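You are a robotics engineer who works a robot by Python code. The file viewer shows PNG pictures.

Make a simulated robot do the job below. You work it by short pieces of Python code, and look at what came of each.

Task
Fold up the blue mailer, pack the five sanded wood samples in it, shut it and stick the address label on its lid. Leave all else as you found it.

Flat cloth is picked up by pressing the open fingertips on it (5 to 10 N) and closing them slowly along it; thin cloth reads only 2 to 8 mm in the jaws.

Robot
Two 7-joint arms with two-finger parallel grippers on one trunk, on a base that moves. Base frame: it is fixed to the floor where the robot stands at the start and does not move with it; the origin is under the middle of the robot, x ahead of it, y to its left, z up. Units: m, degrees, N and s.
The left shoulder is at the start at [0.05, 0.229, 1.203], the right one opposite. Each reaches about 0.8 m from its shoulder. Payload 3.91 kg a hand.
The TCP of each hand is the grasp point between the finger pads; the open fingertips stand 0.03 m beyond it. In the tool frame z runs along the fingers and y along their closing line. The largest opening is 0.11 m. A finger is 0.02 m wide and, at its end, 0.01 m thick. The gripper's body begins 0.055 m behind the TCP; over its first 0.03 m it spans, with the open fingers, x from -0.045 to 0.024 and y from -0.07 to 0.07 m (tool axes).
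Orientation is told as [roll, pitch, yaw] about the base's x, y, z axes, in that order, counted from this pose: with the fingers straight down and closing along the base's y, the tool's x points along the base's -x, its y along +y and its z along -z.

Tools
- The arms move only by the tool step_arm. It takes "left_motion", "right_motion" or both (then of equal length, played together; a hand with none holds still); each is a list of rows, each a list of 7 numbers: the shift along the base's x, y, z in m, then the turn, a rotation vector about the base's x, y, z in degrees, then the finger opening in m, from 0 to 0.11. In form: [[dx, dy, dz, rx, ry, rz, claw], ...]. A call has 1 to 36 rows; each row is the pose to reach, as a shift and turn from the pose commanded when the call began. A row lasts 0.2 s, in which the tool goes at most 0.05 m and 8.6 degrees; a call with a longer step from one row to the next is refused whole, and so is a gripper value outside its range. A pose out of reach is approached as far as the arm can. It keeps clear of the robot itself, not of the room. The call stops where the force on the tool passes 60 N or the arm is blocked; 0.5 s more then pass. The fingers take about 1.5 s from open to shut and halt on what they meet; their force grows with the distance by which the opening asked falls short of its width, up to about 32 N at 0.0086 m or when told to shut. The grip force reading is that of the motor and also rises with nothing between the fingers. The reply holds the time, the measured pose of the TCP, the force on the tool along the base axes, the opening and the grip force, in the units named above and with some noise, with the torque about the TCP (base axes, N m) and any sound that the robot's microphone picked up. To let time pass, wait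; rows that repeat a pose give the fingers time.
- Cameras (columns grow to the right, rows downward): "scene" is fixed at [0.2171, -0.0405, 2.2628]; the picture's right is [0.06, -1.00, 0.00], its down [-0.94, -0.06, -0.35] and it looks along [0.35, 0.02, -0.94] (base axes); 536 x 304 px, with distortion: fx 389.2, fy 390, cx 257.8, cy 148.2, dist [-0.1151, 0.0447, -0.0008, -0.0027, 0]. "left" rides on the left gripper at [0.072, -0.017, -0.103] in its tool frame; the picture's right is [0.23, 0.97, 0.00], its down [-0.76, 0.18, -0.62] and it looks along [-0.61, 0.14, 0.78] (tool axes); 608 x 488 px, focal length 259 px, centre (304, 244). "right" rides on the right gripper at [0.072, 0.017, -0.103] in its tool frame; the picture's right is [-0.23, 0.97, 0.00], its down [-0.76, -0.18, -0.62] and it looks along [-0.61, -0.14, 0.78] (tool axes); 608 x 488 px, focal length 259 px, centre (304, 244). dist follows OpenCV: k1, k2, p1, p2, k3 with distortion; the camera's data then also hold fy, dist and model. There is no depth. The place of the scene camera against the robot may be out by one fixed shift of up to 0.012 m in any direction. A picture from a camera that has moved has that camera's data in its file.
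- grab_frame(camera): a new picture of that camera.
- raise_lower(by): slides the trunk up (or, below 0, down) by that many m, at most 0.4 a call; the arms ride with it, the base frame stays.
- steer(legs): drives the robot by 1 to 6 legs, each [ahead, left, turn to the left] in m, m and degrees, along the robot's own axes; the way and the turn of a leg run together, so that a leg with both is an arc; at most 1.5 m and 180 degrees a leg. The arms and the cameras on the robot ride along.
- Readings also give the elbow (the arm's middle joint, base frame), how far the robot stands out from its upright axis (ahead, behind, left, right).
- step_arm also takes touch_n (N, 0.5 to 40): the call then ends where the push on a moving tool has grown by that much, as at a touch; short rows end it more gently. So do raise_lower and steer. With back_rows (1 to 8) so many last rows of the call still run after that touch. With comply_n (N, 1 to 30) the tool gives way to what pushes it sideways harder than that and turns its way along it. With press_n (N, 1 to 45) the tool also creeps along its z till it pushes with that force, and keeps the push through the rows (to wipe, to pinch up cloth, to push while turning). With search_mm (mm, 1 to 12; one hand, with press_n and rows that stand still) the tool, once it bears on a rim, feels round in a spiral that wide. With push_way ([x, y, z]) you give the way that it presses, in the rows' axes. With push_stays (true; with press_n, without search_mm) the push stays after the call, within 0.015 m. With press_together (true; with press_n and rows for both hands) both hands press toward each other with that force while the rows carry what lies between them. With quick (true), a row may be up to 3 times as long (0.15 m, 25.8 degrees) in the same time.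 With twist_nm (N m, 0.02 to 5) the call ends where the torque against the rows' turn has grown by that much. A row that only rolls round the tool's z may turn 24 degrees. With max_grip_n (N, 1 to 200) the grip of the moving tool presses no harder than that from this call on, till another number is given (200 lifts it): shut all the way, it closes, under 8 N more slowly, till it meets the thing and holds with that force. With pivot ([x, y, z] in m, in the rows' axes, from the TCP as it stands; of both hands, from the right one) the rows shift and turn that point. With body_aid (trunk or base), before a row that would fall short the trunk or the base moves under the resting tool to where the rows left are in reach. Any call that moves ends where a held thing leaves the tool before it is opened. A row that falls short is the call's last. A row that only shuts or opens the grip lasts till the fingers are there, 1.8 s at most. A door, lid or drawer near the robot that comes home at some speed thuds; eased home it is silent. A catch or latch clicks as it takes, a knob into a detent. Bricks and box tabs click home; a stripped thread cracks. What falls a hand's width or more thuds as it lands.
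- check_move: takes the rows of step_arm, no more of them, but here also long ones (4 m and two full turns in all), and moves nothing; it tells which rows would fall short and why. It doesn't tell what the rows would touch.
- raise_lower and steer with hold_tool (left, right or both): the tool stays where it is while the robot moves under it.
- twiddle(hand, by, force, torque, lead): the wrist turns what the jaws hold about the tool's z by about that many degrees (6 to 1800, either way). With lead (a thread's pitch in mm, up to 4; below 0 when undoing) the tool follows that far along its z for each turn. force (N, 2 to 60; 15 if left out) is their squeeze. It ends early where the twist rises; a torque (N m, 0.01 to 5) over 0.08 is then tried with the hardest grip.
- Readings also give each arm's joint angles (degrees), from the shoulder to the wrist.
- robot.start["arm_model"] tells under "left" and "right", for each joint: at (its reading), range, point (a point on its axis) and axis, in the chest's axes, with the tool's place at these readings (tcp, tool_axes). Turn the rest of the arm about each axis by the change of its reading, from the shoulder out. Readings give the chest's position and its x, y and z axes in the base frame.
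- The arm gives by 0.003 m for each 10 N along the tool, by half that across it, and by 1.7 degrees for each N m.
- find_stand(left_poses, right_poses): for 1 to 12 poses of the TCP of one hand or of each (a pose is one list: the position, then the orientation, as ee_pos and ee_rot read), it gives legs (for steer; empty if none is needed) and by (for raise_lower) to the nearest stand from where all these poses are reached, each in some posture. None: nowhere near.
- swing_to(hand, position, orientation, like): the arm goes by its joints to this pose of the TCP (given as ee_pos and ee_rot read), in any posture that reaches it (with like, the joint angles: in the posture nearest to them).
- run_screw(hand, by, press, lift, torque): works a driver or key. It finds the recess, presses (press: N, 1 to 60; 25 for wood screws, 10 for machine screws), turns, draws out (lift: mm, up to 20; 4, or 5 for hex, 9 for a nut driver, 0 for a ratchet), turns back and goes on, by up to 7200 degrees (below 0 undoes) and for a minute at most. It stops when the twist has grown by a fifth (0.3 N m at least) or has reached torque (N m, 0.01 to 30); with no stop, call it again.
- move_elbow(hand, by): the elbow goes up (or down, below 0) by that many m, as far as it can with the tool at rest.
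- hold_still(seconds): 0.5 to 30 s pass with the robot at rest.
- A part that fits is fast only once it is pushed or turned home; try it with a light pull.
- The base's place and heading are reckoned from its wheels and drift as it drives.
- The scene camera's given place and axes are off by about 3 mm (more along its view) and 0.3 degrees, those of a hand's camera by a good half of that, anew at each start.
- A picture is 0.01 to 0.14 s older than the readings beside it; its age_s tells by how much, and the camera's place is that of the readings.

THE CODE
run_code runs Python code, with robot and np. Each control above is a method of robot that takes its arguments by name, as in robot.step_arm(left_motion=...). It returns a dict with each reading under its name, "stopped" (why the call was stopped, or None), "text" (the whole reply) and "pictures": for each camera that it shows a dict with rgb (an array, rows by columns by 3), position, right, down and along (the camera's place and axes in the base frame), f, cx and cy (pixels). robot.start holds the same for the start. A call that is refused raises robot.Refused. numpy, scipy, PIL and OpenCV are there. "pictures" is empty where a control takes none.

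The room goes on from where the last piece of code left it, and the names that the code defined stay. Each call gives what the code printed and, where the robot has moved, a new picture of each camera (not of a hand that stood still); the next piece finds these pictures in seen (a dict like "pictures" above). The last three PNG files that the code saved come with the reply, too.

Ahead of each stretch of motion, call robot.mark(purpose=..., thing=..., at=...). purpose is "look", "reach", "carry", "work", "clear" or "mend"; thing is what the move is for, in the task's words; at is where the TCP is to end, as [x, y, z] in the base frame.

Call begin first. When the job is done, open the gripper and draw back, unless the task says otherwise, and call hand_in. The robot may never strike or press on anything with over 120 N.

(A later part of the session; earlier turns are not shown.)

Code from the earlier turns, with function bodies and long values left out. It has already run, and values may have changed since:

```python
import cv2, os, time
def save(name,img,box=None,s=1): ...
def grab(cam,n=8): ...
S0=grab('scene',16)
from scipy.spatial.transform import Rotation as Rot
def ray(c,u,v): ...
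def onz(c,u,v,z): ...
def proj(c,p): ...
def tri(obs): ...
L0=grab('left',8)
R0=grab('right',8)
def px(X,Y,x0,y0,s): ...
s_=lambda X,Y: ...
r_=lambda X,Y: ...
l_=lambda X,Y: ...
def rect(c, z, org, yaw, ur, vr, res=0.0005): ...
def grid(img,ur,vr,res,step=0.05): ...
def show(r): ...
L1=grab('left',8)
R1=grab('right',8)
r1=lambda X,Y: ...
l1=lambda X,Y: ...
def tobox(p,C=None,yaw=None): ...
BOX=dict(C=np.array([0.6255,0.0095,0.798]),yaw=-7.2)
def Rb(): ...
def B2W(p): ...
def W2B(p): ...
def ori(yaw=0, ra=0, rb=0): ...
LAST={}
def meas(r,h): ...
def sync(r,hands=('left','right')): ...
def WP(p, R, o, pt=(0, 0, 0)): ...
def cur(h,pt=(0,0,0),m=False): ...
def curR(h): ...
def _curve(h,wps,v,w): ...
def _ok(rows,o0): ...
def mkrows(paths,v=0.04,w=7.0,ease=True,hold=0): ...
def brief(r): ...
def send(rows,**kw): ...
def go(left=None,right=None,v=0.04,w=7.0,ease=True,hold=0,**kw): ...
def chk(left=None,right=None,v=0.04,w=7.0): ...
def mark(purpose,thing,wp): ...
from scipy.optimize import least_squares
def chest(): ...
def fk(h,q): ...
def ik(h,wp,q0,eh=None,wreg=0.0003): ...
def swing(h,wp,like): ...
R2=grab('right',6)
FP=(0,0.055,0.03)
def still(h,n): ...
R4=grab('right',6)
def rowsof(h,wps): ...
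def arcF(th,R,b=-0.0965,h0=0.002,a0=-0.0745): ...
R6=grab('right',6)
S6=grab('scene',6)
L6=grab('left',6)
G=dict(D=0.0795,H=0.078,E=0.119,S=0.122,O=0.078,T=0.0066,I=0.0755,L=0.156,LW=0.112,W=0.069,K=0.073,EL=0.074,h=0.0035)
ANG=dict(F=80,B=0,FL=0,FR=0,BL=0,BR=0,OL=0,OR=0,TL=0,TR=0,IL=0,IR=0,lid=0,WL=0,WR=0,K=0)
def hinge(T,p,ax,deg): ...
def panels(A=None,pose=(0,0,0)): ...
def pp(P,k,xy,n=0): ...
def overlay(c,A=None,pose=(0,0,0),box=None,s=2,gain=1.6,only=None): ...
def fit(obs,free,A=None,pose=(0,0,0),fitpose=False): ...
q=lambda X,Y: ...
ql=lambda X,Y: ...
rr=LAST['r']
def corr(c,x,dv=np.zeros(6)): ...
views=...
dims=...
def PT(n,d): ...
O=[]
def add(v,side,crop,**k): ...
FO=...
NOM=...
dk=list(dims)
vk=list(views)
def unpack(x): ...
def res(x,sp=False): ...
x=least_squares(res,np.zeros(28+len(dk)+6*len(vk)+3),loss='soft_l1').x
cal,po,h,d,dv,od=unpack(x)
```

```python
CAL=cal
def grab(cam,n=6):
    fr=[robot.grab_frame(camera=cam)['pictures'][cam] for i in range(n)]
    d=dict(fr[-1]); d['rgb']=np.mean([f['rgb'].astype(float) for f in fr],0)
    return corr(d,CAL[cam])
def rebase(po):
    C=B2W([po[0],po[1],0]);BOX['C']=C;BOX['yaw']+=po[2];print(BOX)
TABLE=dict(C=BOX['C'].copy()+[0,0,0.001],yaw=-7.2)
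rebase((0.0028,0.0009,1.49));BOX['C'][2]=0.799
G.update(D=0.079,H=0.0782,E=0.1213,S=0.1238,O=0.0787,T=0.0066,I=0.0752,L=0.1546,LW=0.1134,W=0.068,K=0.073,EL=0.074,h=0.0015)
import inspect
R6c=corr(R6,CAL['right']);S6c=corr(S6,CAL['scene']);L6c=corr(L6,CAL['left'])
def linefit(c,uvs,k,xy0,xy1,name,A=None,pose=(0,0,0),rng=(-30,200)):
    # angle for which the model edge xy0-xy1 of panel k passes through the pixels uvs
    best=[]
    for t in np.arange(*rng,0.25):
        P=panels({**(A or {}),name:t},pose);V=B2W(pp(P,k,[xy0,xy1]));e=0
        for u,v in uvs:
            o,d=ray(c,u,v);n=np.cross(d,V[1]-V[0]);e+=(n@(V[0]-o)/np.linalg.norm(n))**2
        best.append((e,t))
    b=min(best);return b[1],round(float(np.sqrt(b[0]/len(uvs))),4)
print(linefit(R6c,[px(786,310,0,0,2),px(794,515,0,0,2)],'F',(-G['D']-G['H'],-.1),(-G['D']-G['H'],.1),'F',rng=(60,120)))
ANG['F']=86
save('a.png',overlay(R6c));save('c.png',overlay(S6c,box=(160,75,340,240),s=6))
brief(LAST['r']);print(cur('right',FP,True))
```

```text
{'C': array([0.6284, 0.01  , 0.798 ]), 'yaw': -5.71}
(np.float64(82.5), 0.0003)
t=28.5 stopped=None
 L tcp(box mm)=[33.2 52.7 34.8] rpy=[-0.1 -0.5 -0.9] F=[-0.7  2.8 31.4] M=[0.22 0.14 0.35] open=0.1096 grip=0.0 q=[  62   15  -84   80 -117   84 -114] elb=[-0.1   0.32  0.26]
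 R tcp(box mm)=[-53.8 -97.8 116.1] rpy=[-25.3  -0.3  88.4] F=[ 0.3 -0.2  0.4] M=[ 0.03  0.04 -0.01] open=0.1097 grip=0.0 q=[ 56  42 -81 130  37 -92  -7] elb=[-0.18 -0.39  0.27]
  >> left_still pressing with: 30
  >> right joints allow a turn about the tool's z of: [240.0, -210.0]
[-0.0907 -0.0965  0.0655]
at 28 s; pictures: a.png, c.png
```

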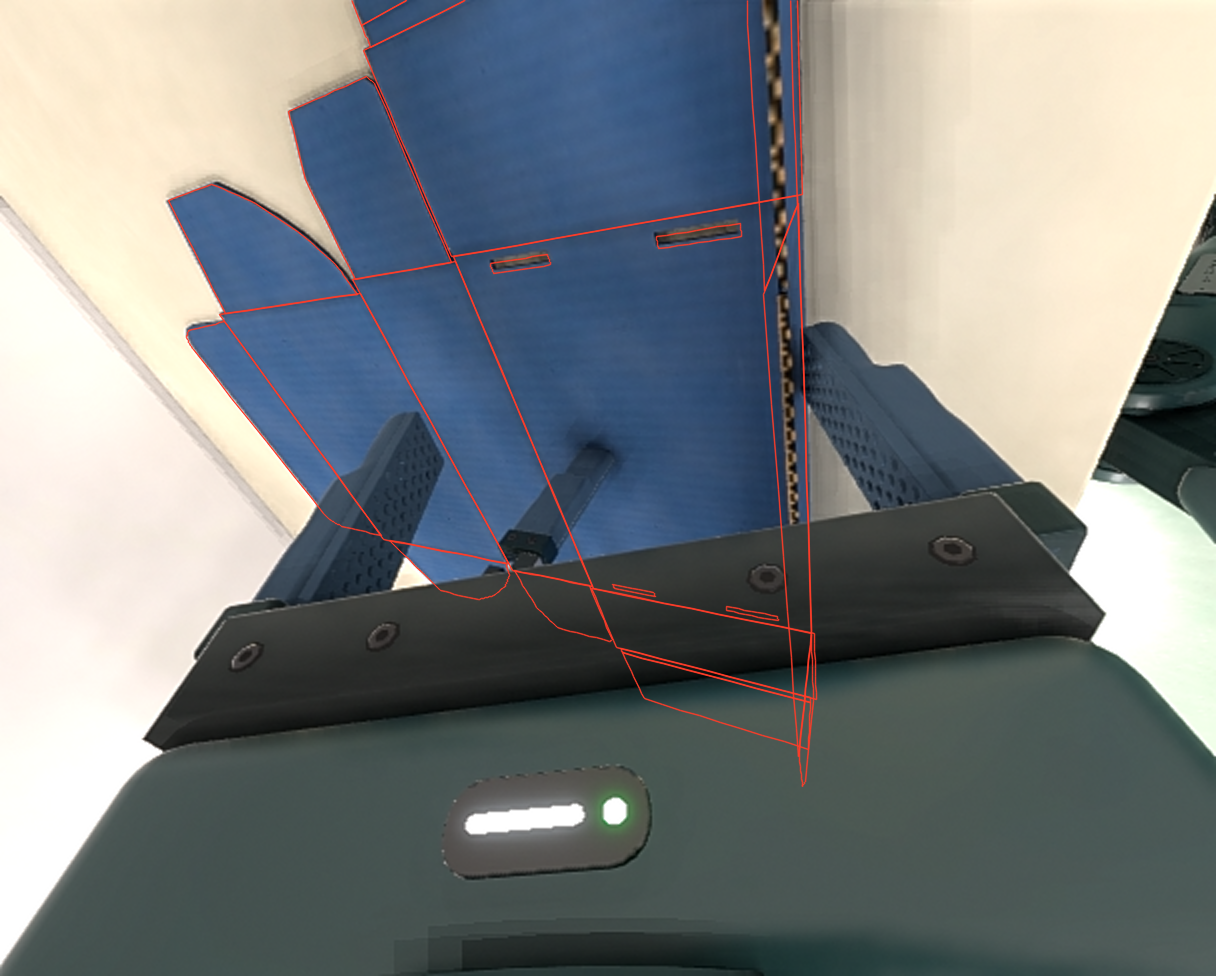

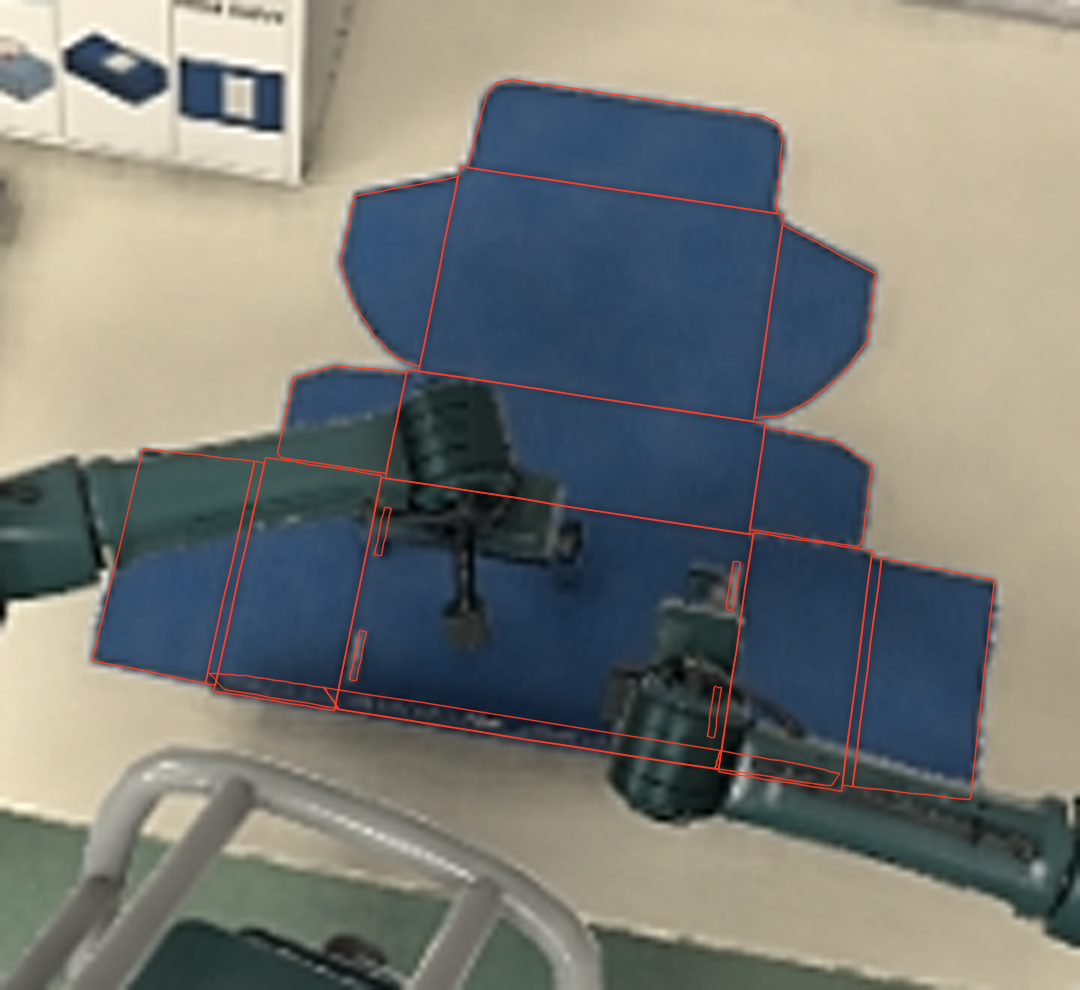

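```python
sync(LAST['r'],['right']);ANG['F']=82.5
def arcF(th,R,b=-0.0965,h0=0.001,a0=-0.079):
    t=np.radians(th);return np.array([a0-R*np.cos(t),b,h0+R*np.sin(t)])
RT=ori(89,0,-24)
wsA=[WP(arcF(t,0.067),RT,0.11,FP) for t in (95,108,121,132)]
FC=(-0.01,0.055,0.03)
RE=ori(90,15,0)
print(RE.apply([0,0,1]))
def earF(psi,r=0.05,h=0.02):
    t=np.radians(psi);p=np.array([-0.0795+r*np.sin(t),-0.1213-r*np.cos(t),h])
    if psi>90:p[0]+=0.009
    return p
wsB=[WP(arcF(112,0.067),RT,0.11,FP),WP(arcF(92,0.066,-0.103),ori(90,3,-19),0.11,FP),WP([-0.090,-0.13,0.045],ori(90,9,-9),0.11,FP),WP([-0.088,-0.171,0.022],RE,0.11,FC)]
wsC=[WP(earF(p),RE,0.11,FC) for p in (5,25,45,65,85,100,117,133)]
chk(None,wsA+wsB+wsC,v=0.03)
mark('work','fold up the front wall of the blue mailer',wsA[-1])
r=go(None,wsA,v=0.018)
p=cur('right',FP,True);print(p,np.degrees(np.arctan2(p[2]-0.001,-(p[0]+0.079))))
mark('reach','right front ear of the blue mailer',wsB[-1])
r=go(None,wsB,v=0.025)
R7=grab('right');print(cur('right',FC,True))
save('a.png',overlay(R7,dict(F=89)))
```

```text
[ 0.      0.2588 -0.9659]
13 rows: every row is in reach
t=29.9 stopped=None
 L tcp(box mm)=[33.2 52.7 34.8] rpy=[-0.1 -0.5 -0.9] F=[ 0.2  3.8 31.1] M=[0.17 0.09 0.33] open=0.1096 grip=0.0 q=[  62   15  -84   80 -117   84 -114] elb=[-0.1   0.32  0.26]
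 R tcp(box mm)=[  4.  -97.6 103.7] rpy=[-23.8  -0.4  89.1] F=[-3.5 -0.3  1.3] M=[0.02 0.2  0.02] open=0.1097 grip=0.1 q=[ 58  39 -79 117  41 -85 -15] elb=[-0.18 -0.38  0.27]
  >> left_still pressing with: 30
  >> right joints allow a turn about the tool's z of: [240.0, -190.0]
[-0.0342 -0.0967  0.0541] 130.19928600577825
t=31.9 stopped=None
 L tcp(box mm)=[33.2 52.7 34.8] rpy=[-0.1 -0.5 -0.9] F=[-0.1  3.5 30.6] M=[0.19 0.11 0.39] open=0.1096 grip=0.0 q=[  62   15  -84   80 -117   84 -114] elb=[-0.1   0.32  0.26]
 R tcp(box mm)=[ -31.1 -189.1   49.2] rpy=[  0.  -15.2  90.2] F=[-0.4  0.2  1. ] M=[-0.02 -0.01  0.02] open=0.1097 grip=0.0 q=[ 50  56 -73 106  76 -70 -46] elb=[-0.24 -0.44  0.29]
  >> left_still pressing with: 30
  >> right joints allow a turn about the tool's z of: [220.0, -130.0]
[-0.0862 -0.1718  0.0229]
at 32 s; pictures: scene, right, a.png
```

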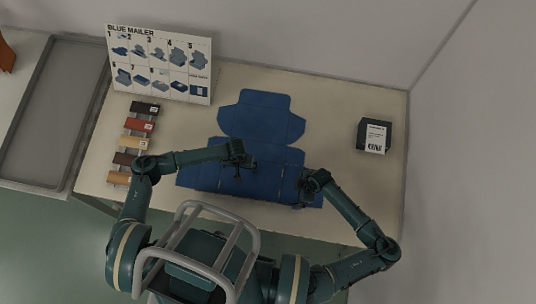

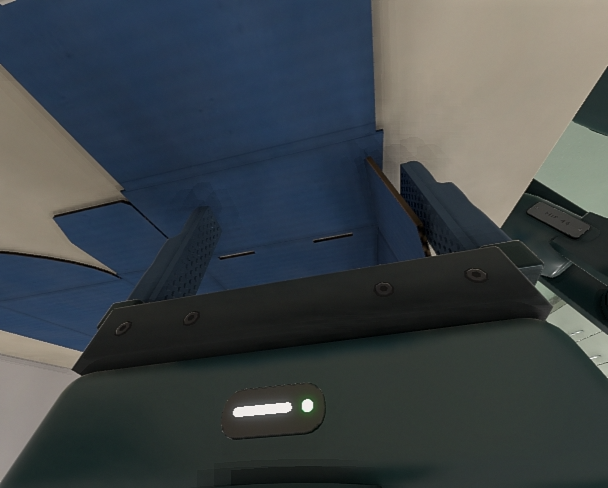

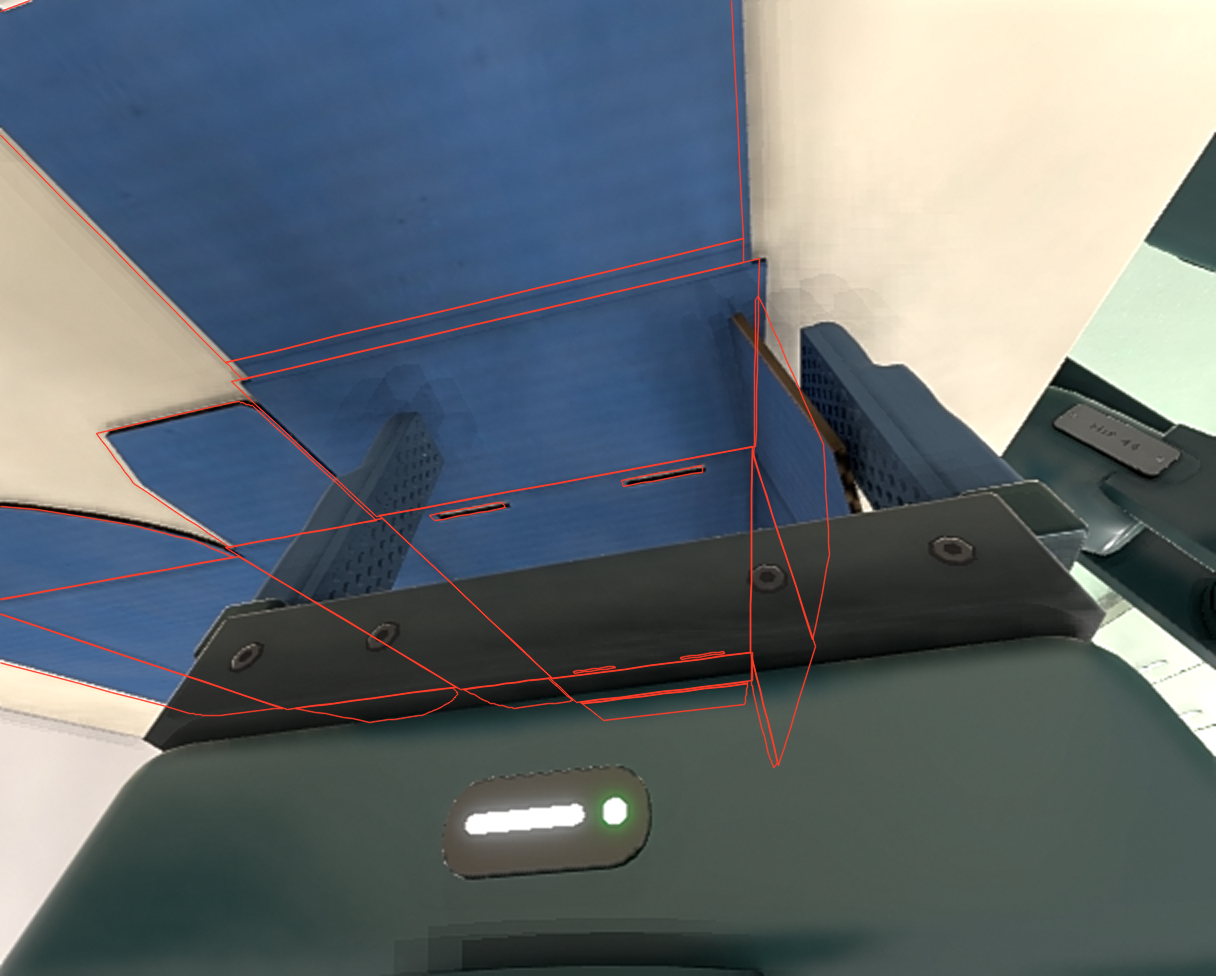

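```python
S7=grab('scene');L7=grab('left')
q=lambda X,Y:(R7,)+px(X,Y,0,0,2)
D=G['D'];e=G['E']+G['EL']
B,po=fit([('FR',(-(D+.006),-e),q(736,316)),('FR',(-(D+.060),-e),q(843,452))],['F','FR'],dict(F=85))
save('a.png',overlay(R7,B,box=(340,120,470,280),s=7,gain=2));save('b.png',R7['rgb']*2,(340,120,470,280),7);save('c.png',overlay(S7,B,box=(160,75,340,240),s=6))
```

```text
{'F': 76.0, 'FR': 7.8} [0 0 0] res [-3.6 -3.3 -0.3 -3.6]
at 32 s; pictures: a.png, b.png, c.png
```

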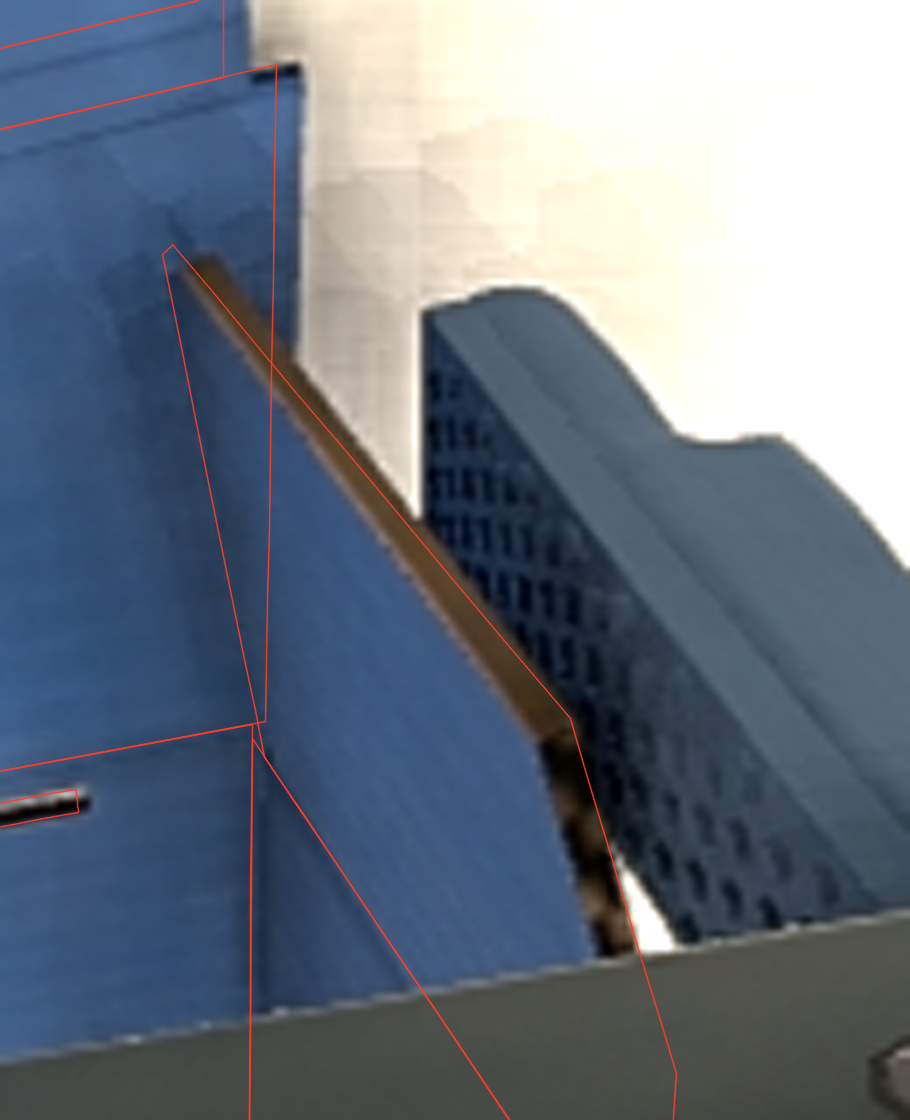

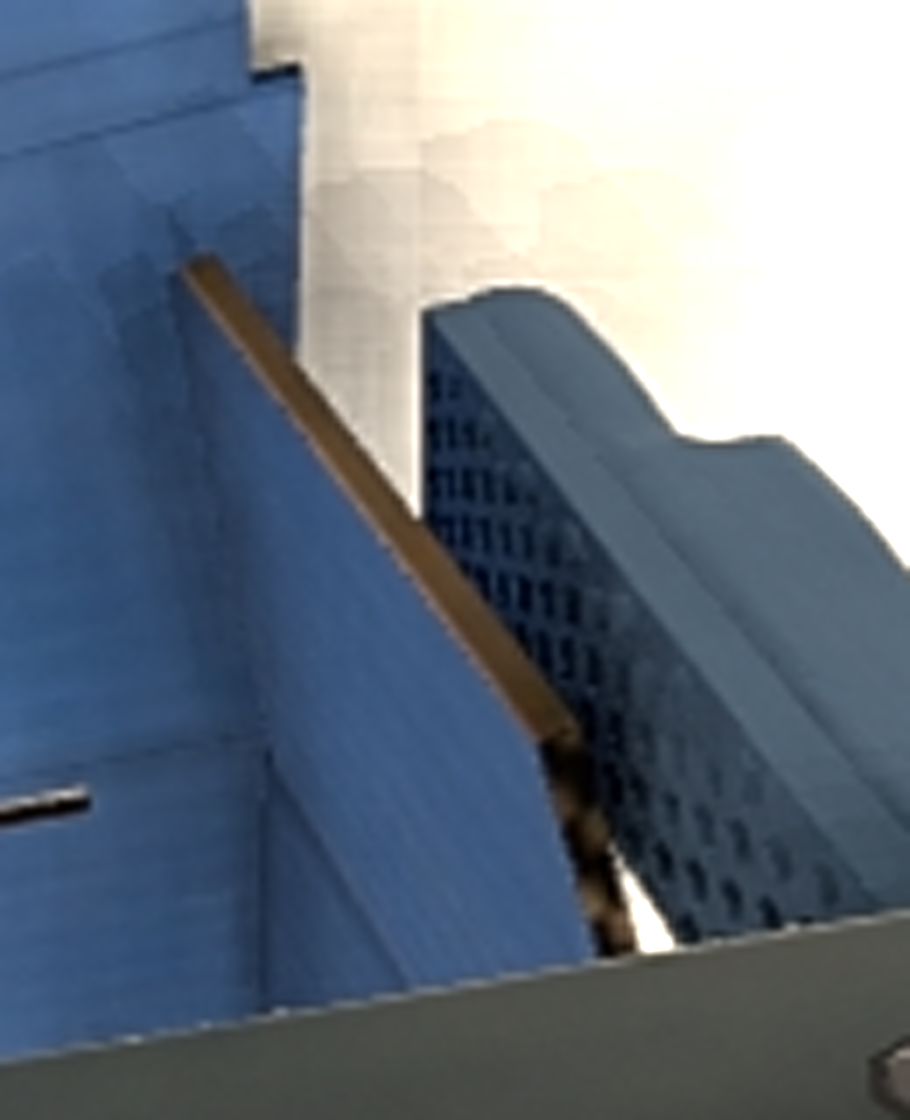

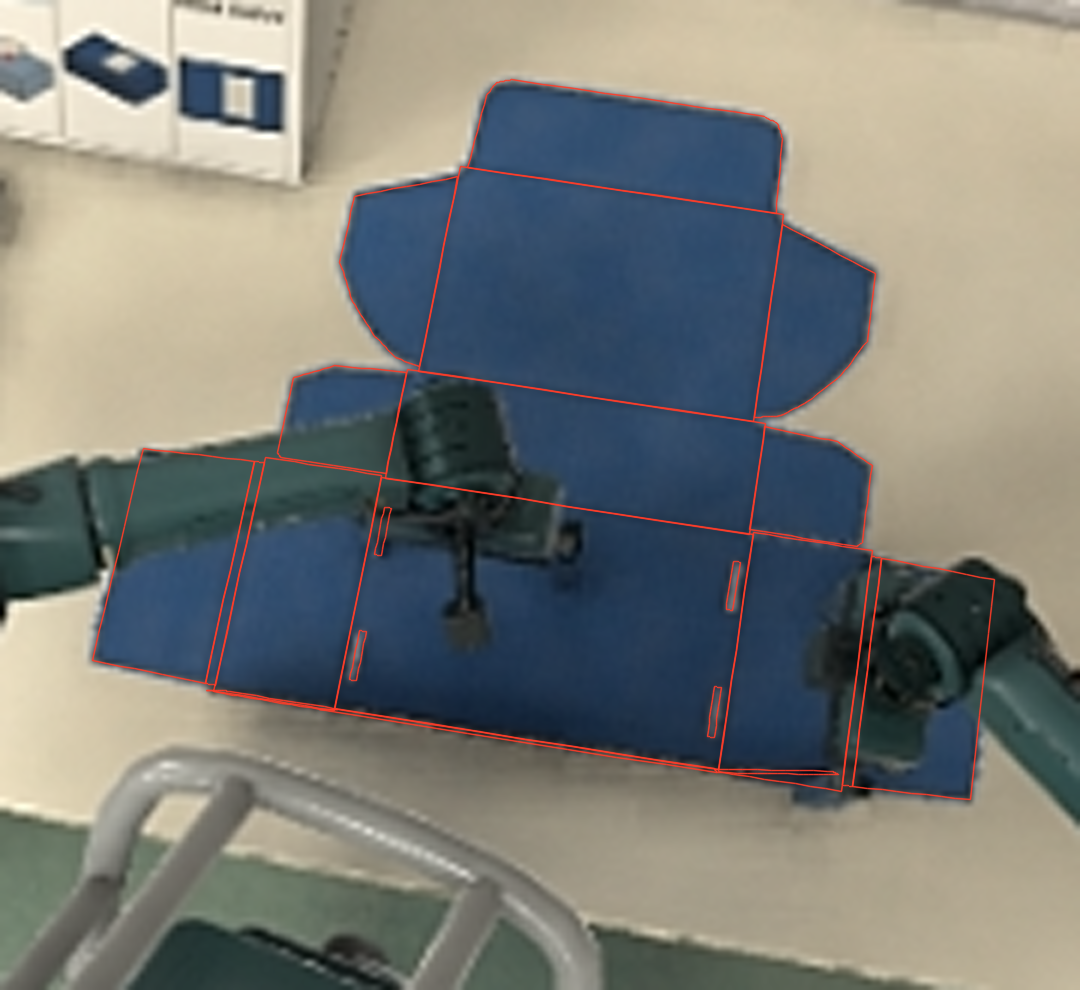

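```python
w=WP([-0.108,-0.168,0.03],RE,0.11,FC)
mark('clear','front wall of the blue mailer',w)
r=go(None,[w],v=0.012)
R8=grab('right');S8=grab('scene')
save('a.png',overlay(R8,dict(F=72),box=(250,100,470,300),s=5,gain=2));save('b.png',R8['rgb']*2,(250,100,470,300),5)
```

```text
t=33.0 stopped=None
 L tcp(box mm)=[33.2 52.7 34.8] rpy=[-0.1 -0.5 -0.9] F=[ 0.5  3.3 31.1] M=[0.18 0.12 0.35] open=0.1096 grip=0.1 q=[  62   15  -84   80 -117   84 -114] elb=[-0.1   0.32  0.26]
 R tcp(box mm)=[ -52.4 -184.3   57.4] rpy=[ -0.  -15.1  90.2] F=[-0.2 -0.4 -0.2] M=[0.03 0.02 0.03] open=0.1097 grip=0.0 q=[ 50  59 -73 112  75 -70 -42] elb=[-0.25 -0.45  0.29]
  >> left_still pressing with: 30
  >> right joints allow a turn about the tool's z of: [220.0, -130.0]
at 33 s; pictures: scene, right, a.png, b.png
```

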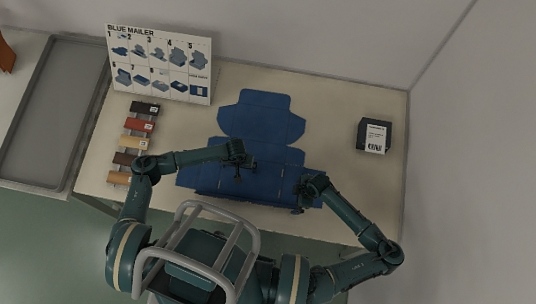

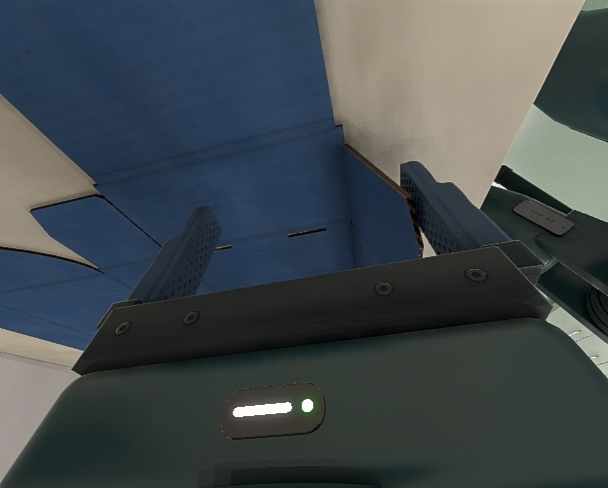

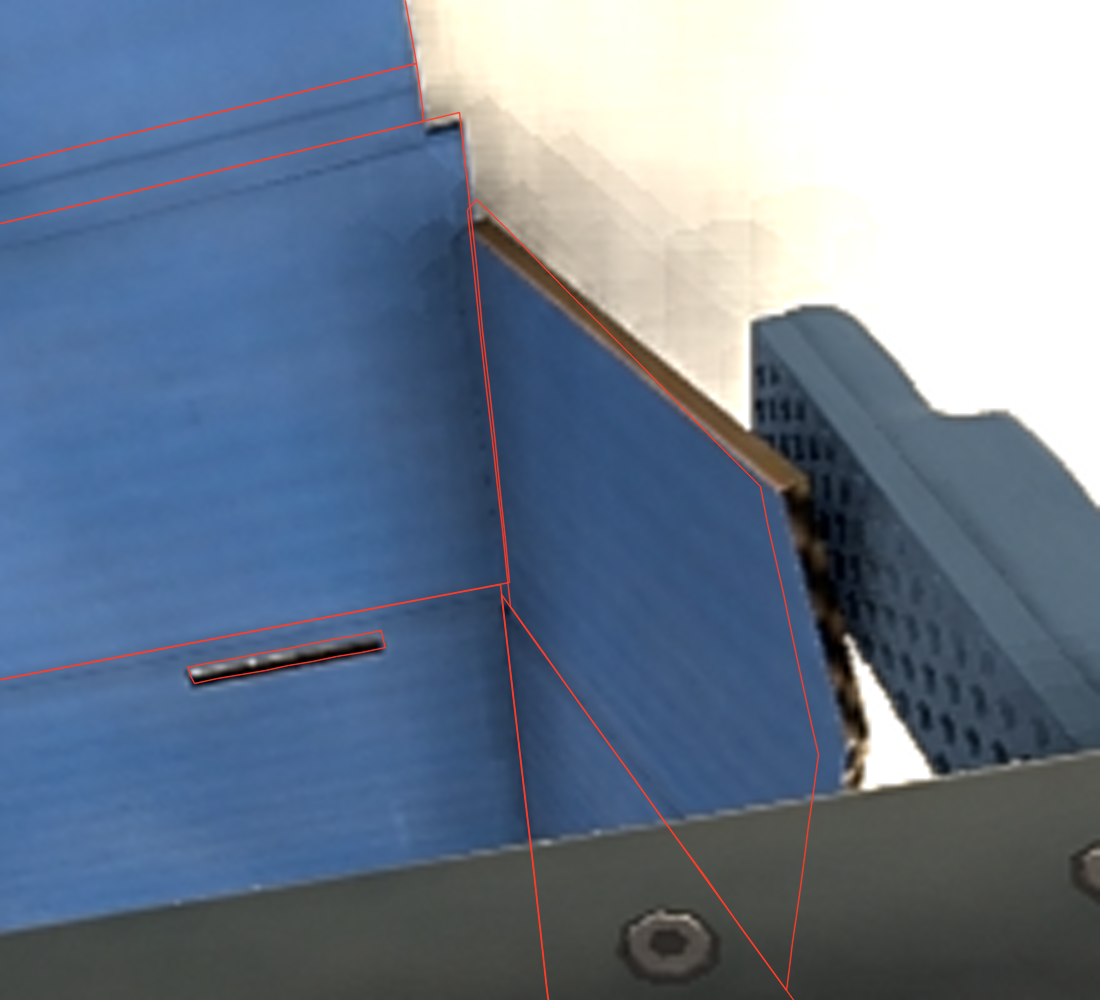

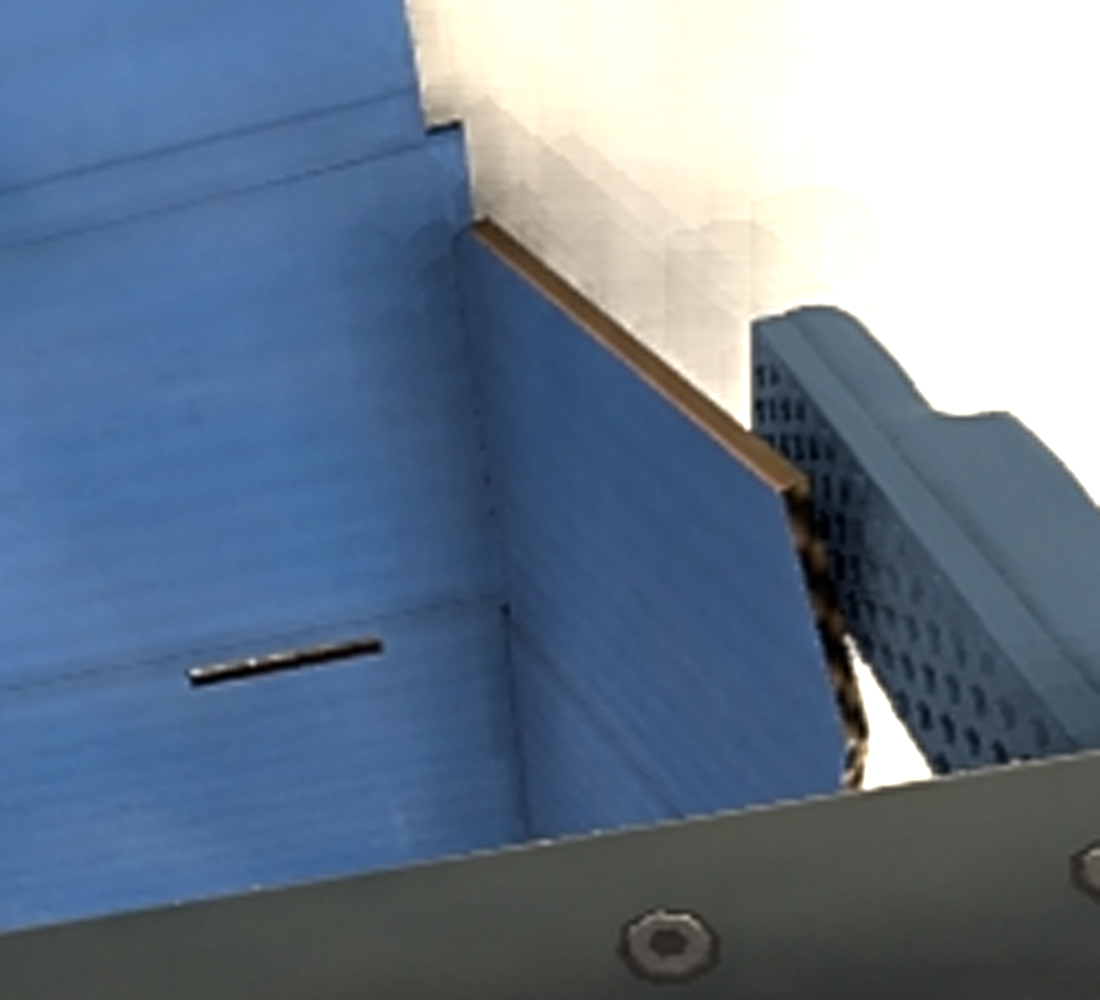

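```python
RT=ori(90,0,-24)
wsA=[WP([-0.108,-0.13,0.05],ori(90,7,-12),0.11,FP),WP(arcF(70,0.066,-0.103),ori(90,2,-21),0.11,FP)]+[WP(arcF(t,0.066,-0.1),RT,0.11,FP) for t in (90,110,130,146)]+[WP(arcF(159,0.066,-0.1),RT,0.11,FP)]
chk(None,wsA,v=0.022)
mark('work','fold up the front wall of the blue mailer',wsA[-1])
r=go(None,wsA,v=0.022,hold=2)
p=cur('right',FP,True);print(p,np.degrees(np.arctan2(p[2]-0.001,-(p[0]+0.079))))
R9=grab('right');save('a.png',overlay(R9,dict(F=160)))
```

```text
11 rows: every row is in reach
t=36.1 stopped=None
 L tcp(box mm)=[32.9 52.9 34.8] rpy=[-0.  -0.7 -1.2] F=[ 1.6  3.8 31.5] M=[0.19 0.09 0.17] open=0.1096 grip=0.1 q=[  62   15  -84   80 -117   84 -114] elb=[-0.1   0.32  0.26]
 R tcp(box mm)=[ 16.9 -98.5  82. ] rpy=[-22.1  -0.1  90.1] F=[-9.4 -0.1 14.1] M=[-0.04  1.06 -0.05] open=0.1097 grip=0.5 q=[ 57  38 -79 111  42 -82 -19] elb=[-0.17 -0.38  0.27]
  >> left_mean force: [3.15, 2.5, 30.43]
  >> left_still pressing with: 30
  >> right_mean force: [-12.81, 1.1, 20.36]
  >> right joints allow a turn about the tool's z of: [240.0, -190.0]
[-0.0228 -0.0985  0.0335] 149.9618484678762
at 37 s; pictures: scene, right, a.png
```

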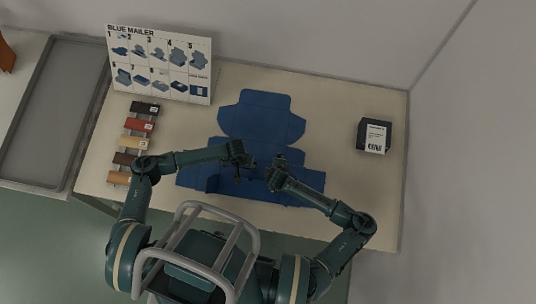

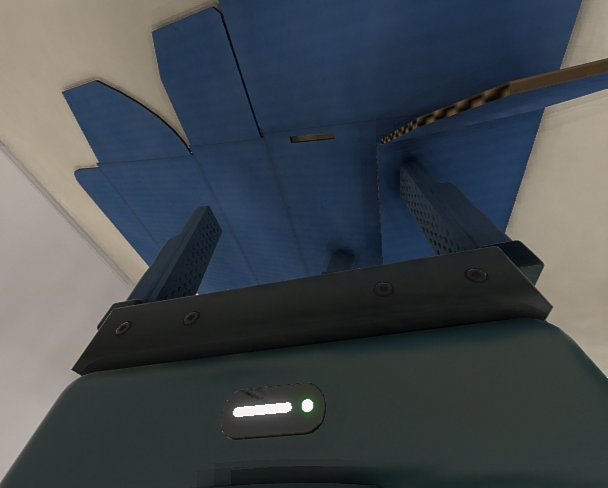

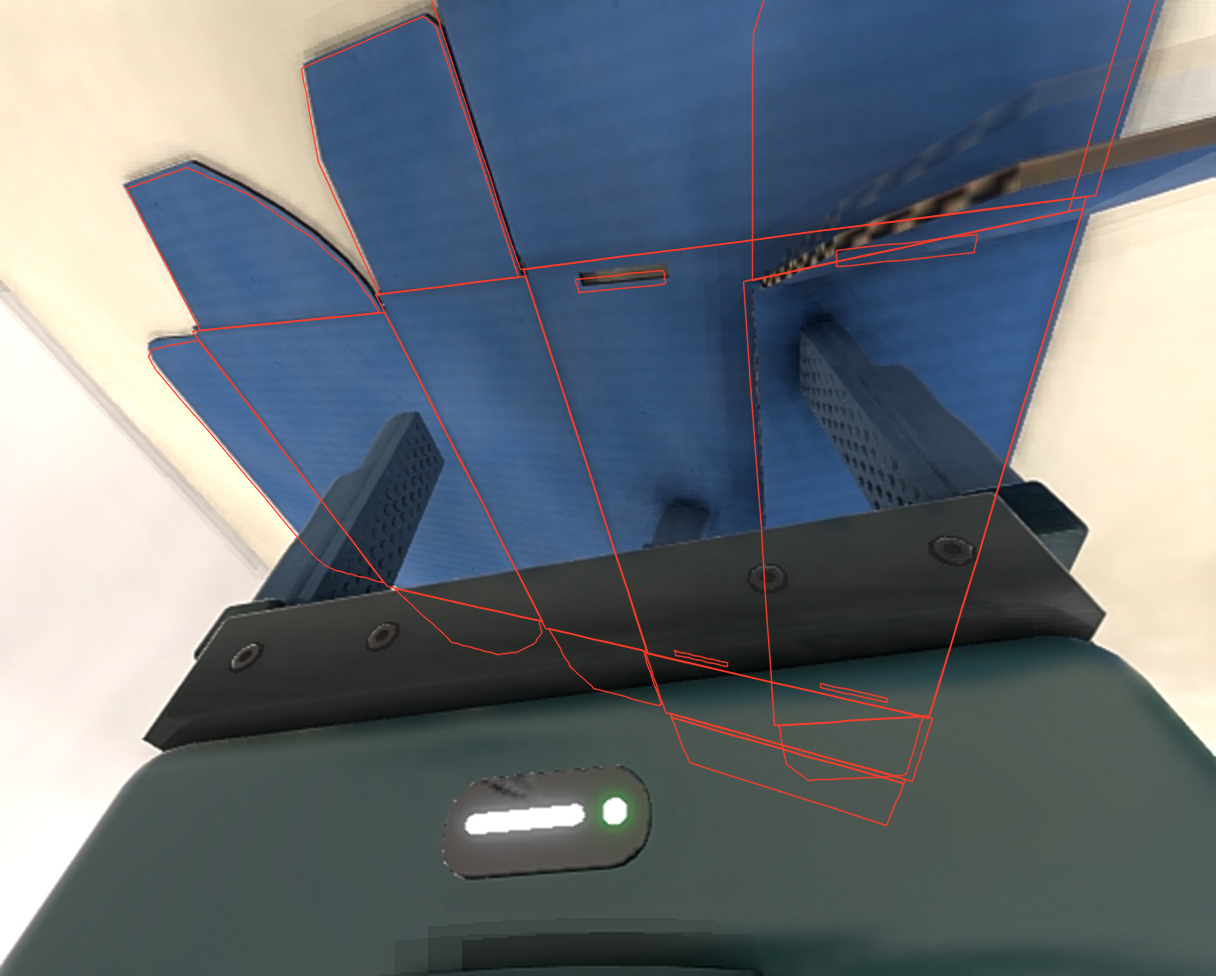

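```python
wsB=[WP(arcF(t,0.066,-0.1),RT,0.11,FP) for t in (140,120,100,80,62)]
mark('mend','front wall of the blue mailer',wsB[-1])
r=go(None,wsB,v=0.022)
p=cur('right',FP,True);print(p,np.degrees(np.arctan2(p[2]-0.001,-(p[0]+0.079))))
R10=grab('right');S10=grab('scene');L10=grab('left')
save('a.png',overlay(R10,dict(F=75)));save('c.png',S10['rgb']*1.7,(160,75,340,240),6);save('b.png',L10['rgb']*1.5,None,2)
```

```text
t=39.3 stopped=None
 L tcp(box mm)=[33.  52.8 34.8] rpy=[ 0.  -0.5 -1.2] F=[ 1.   3.9 31.3] M=[0.23 0.05 0.2 ] open=0.1096 grip=0.2 q=[  62   15  -84   80 -117   84 -114] elb=[-0.1   0.32  0.26]
 R tcp(box mm)=[-70.7 -99.8 110.2] rpy=[-24.2  -0.3  90.1] F=[-0.4 -0.1 -0.2] M=[ 0.02 -0.01  0.  ] open=0.1097 grip=0.1 q=[ 54  44 -81 133  36 -92  -7] elb=[-0.2  -0.4   0.27]
  >> left_still pressing with: 30
  >> right joints allow a turn about the tool's z of: [240.0, -210.0]
[-0.1086 -0.0996  0.0603] 63.48246802509788
at 39 s; pictures: scene, right, a.png, c.png, b.png
```

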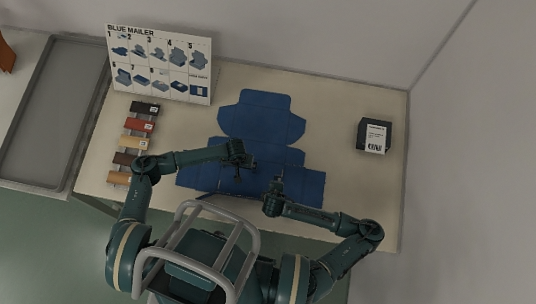

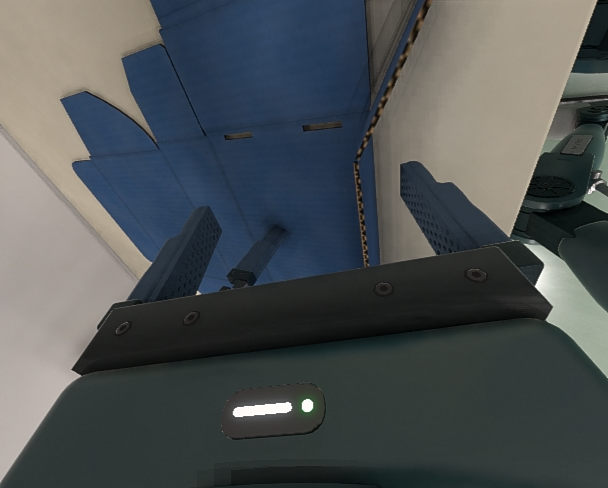

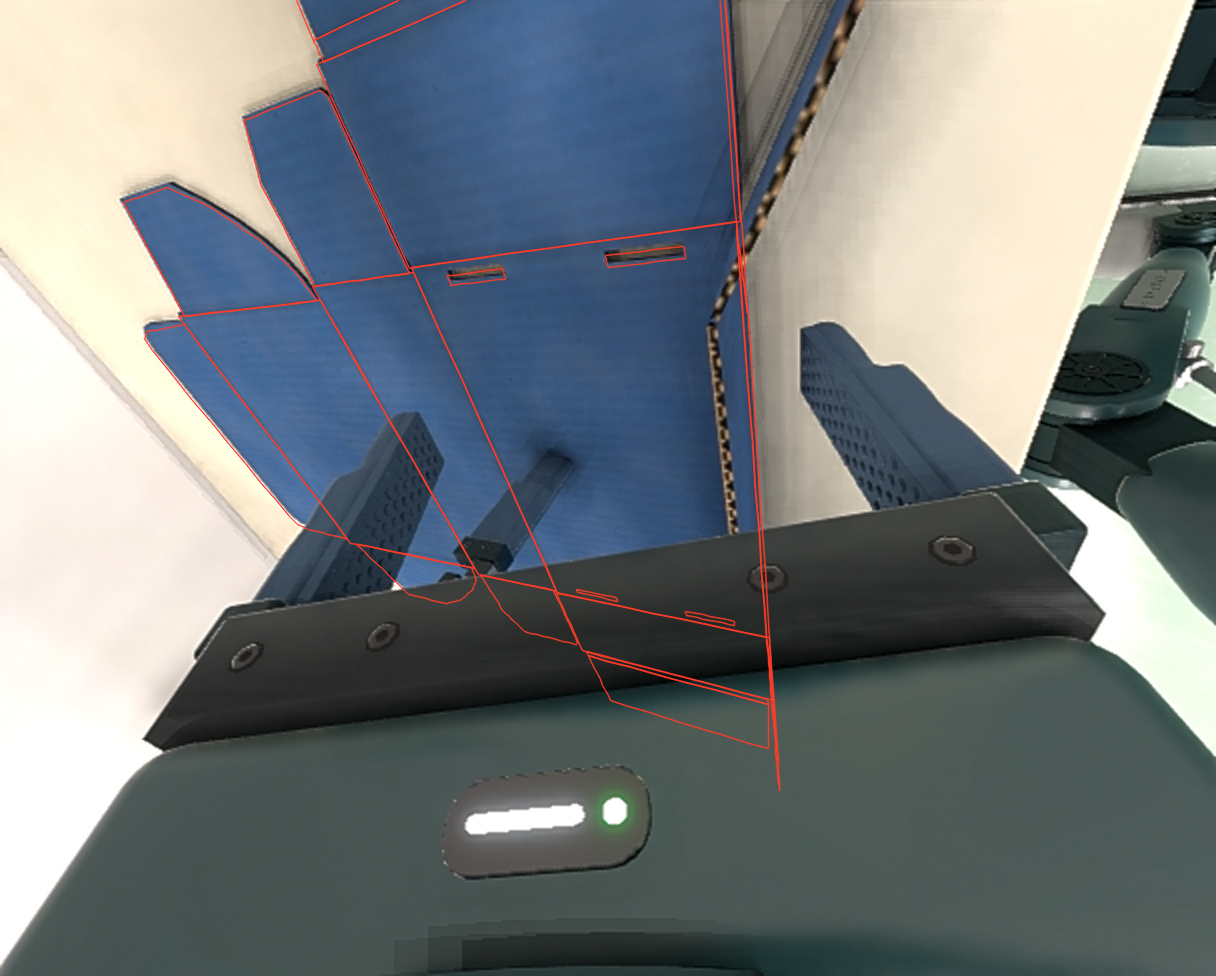

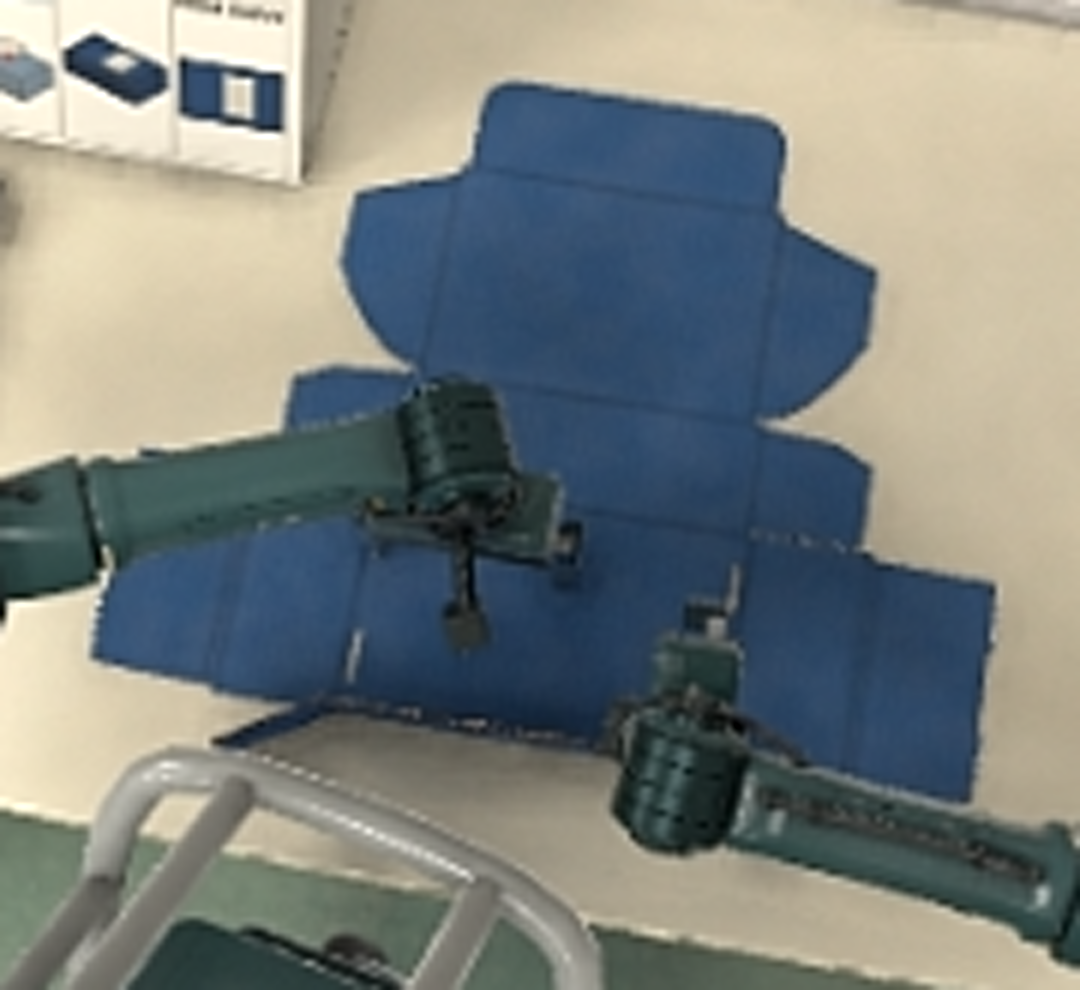

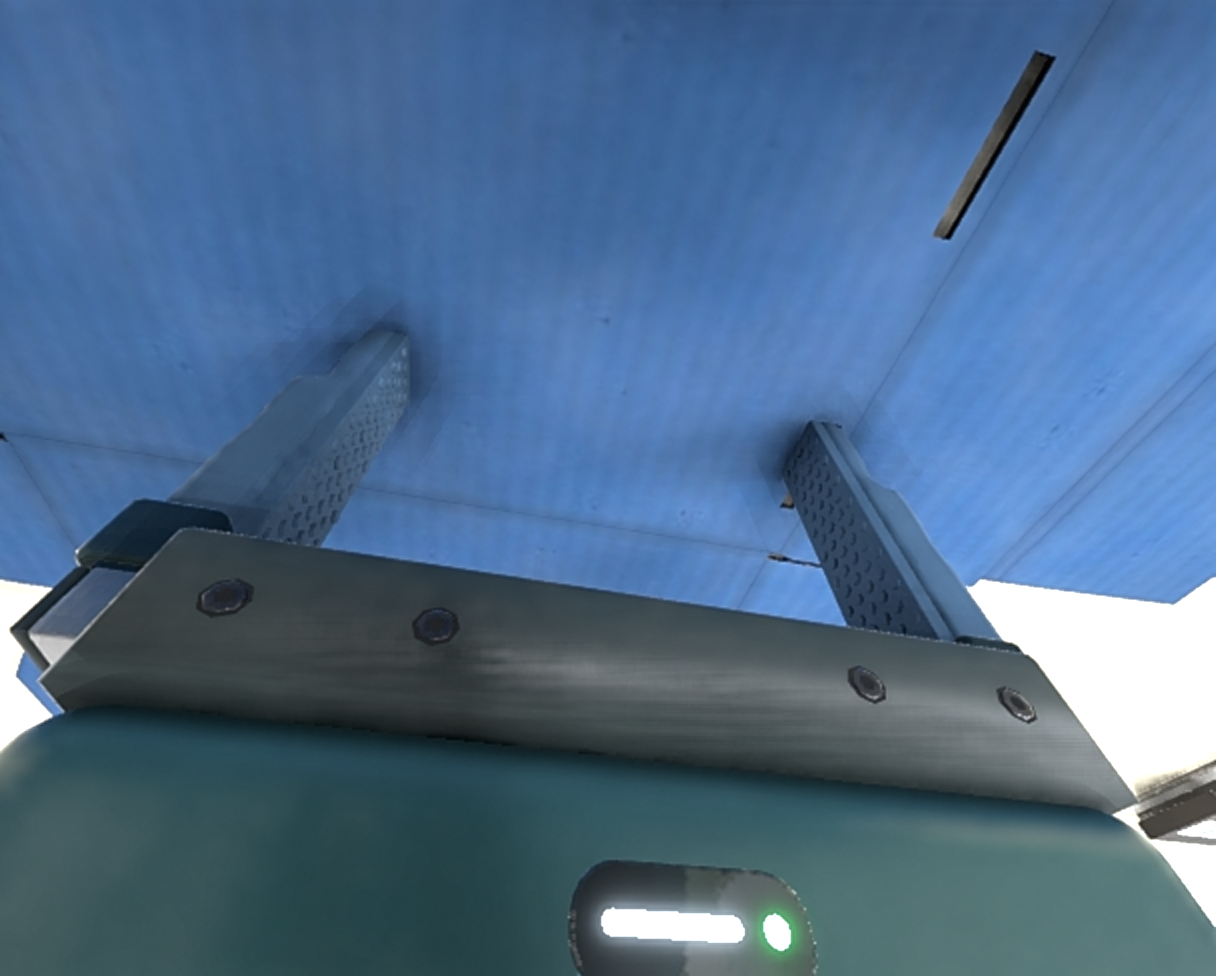

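```python
g=robot.grab_frame(camera='right');print(g['text'],g['taken'])
R10=grab('right');S10=grab('scene')
save('a.png',R10['rgb']*1.8,(300,0,460,280),4)
print(linefit(R10,[px(713,330,0,0,2),px(733,525,0,0,2)],'F',(-G['D']-G['H'],-.1),(-G['D']-G['H'],.1),'F',rng=(60,120)))
save('b.png',overlay(R10,dict(F=83,FR=-25,FL=-30),box=(300,0,460,280),s=4))
save('c.png',overlay(S10,dict(F=83,FR=-25,FL=-30),box=(160,75,340,240),s=6))
```

```text
taken 
(np.float64(81.5), 0.0003)
at 39 s; pictures: a.png, b.png, c.png
```

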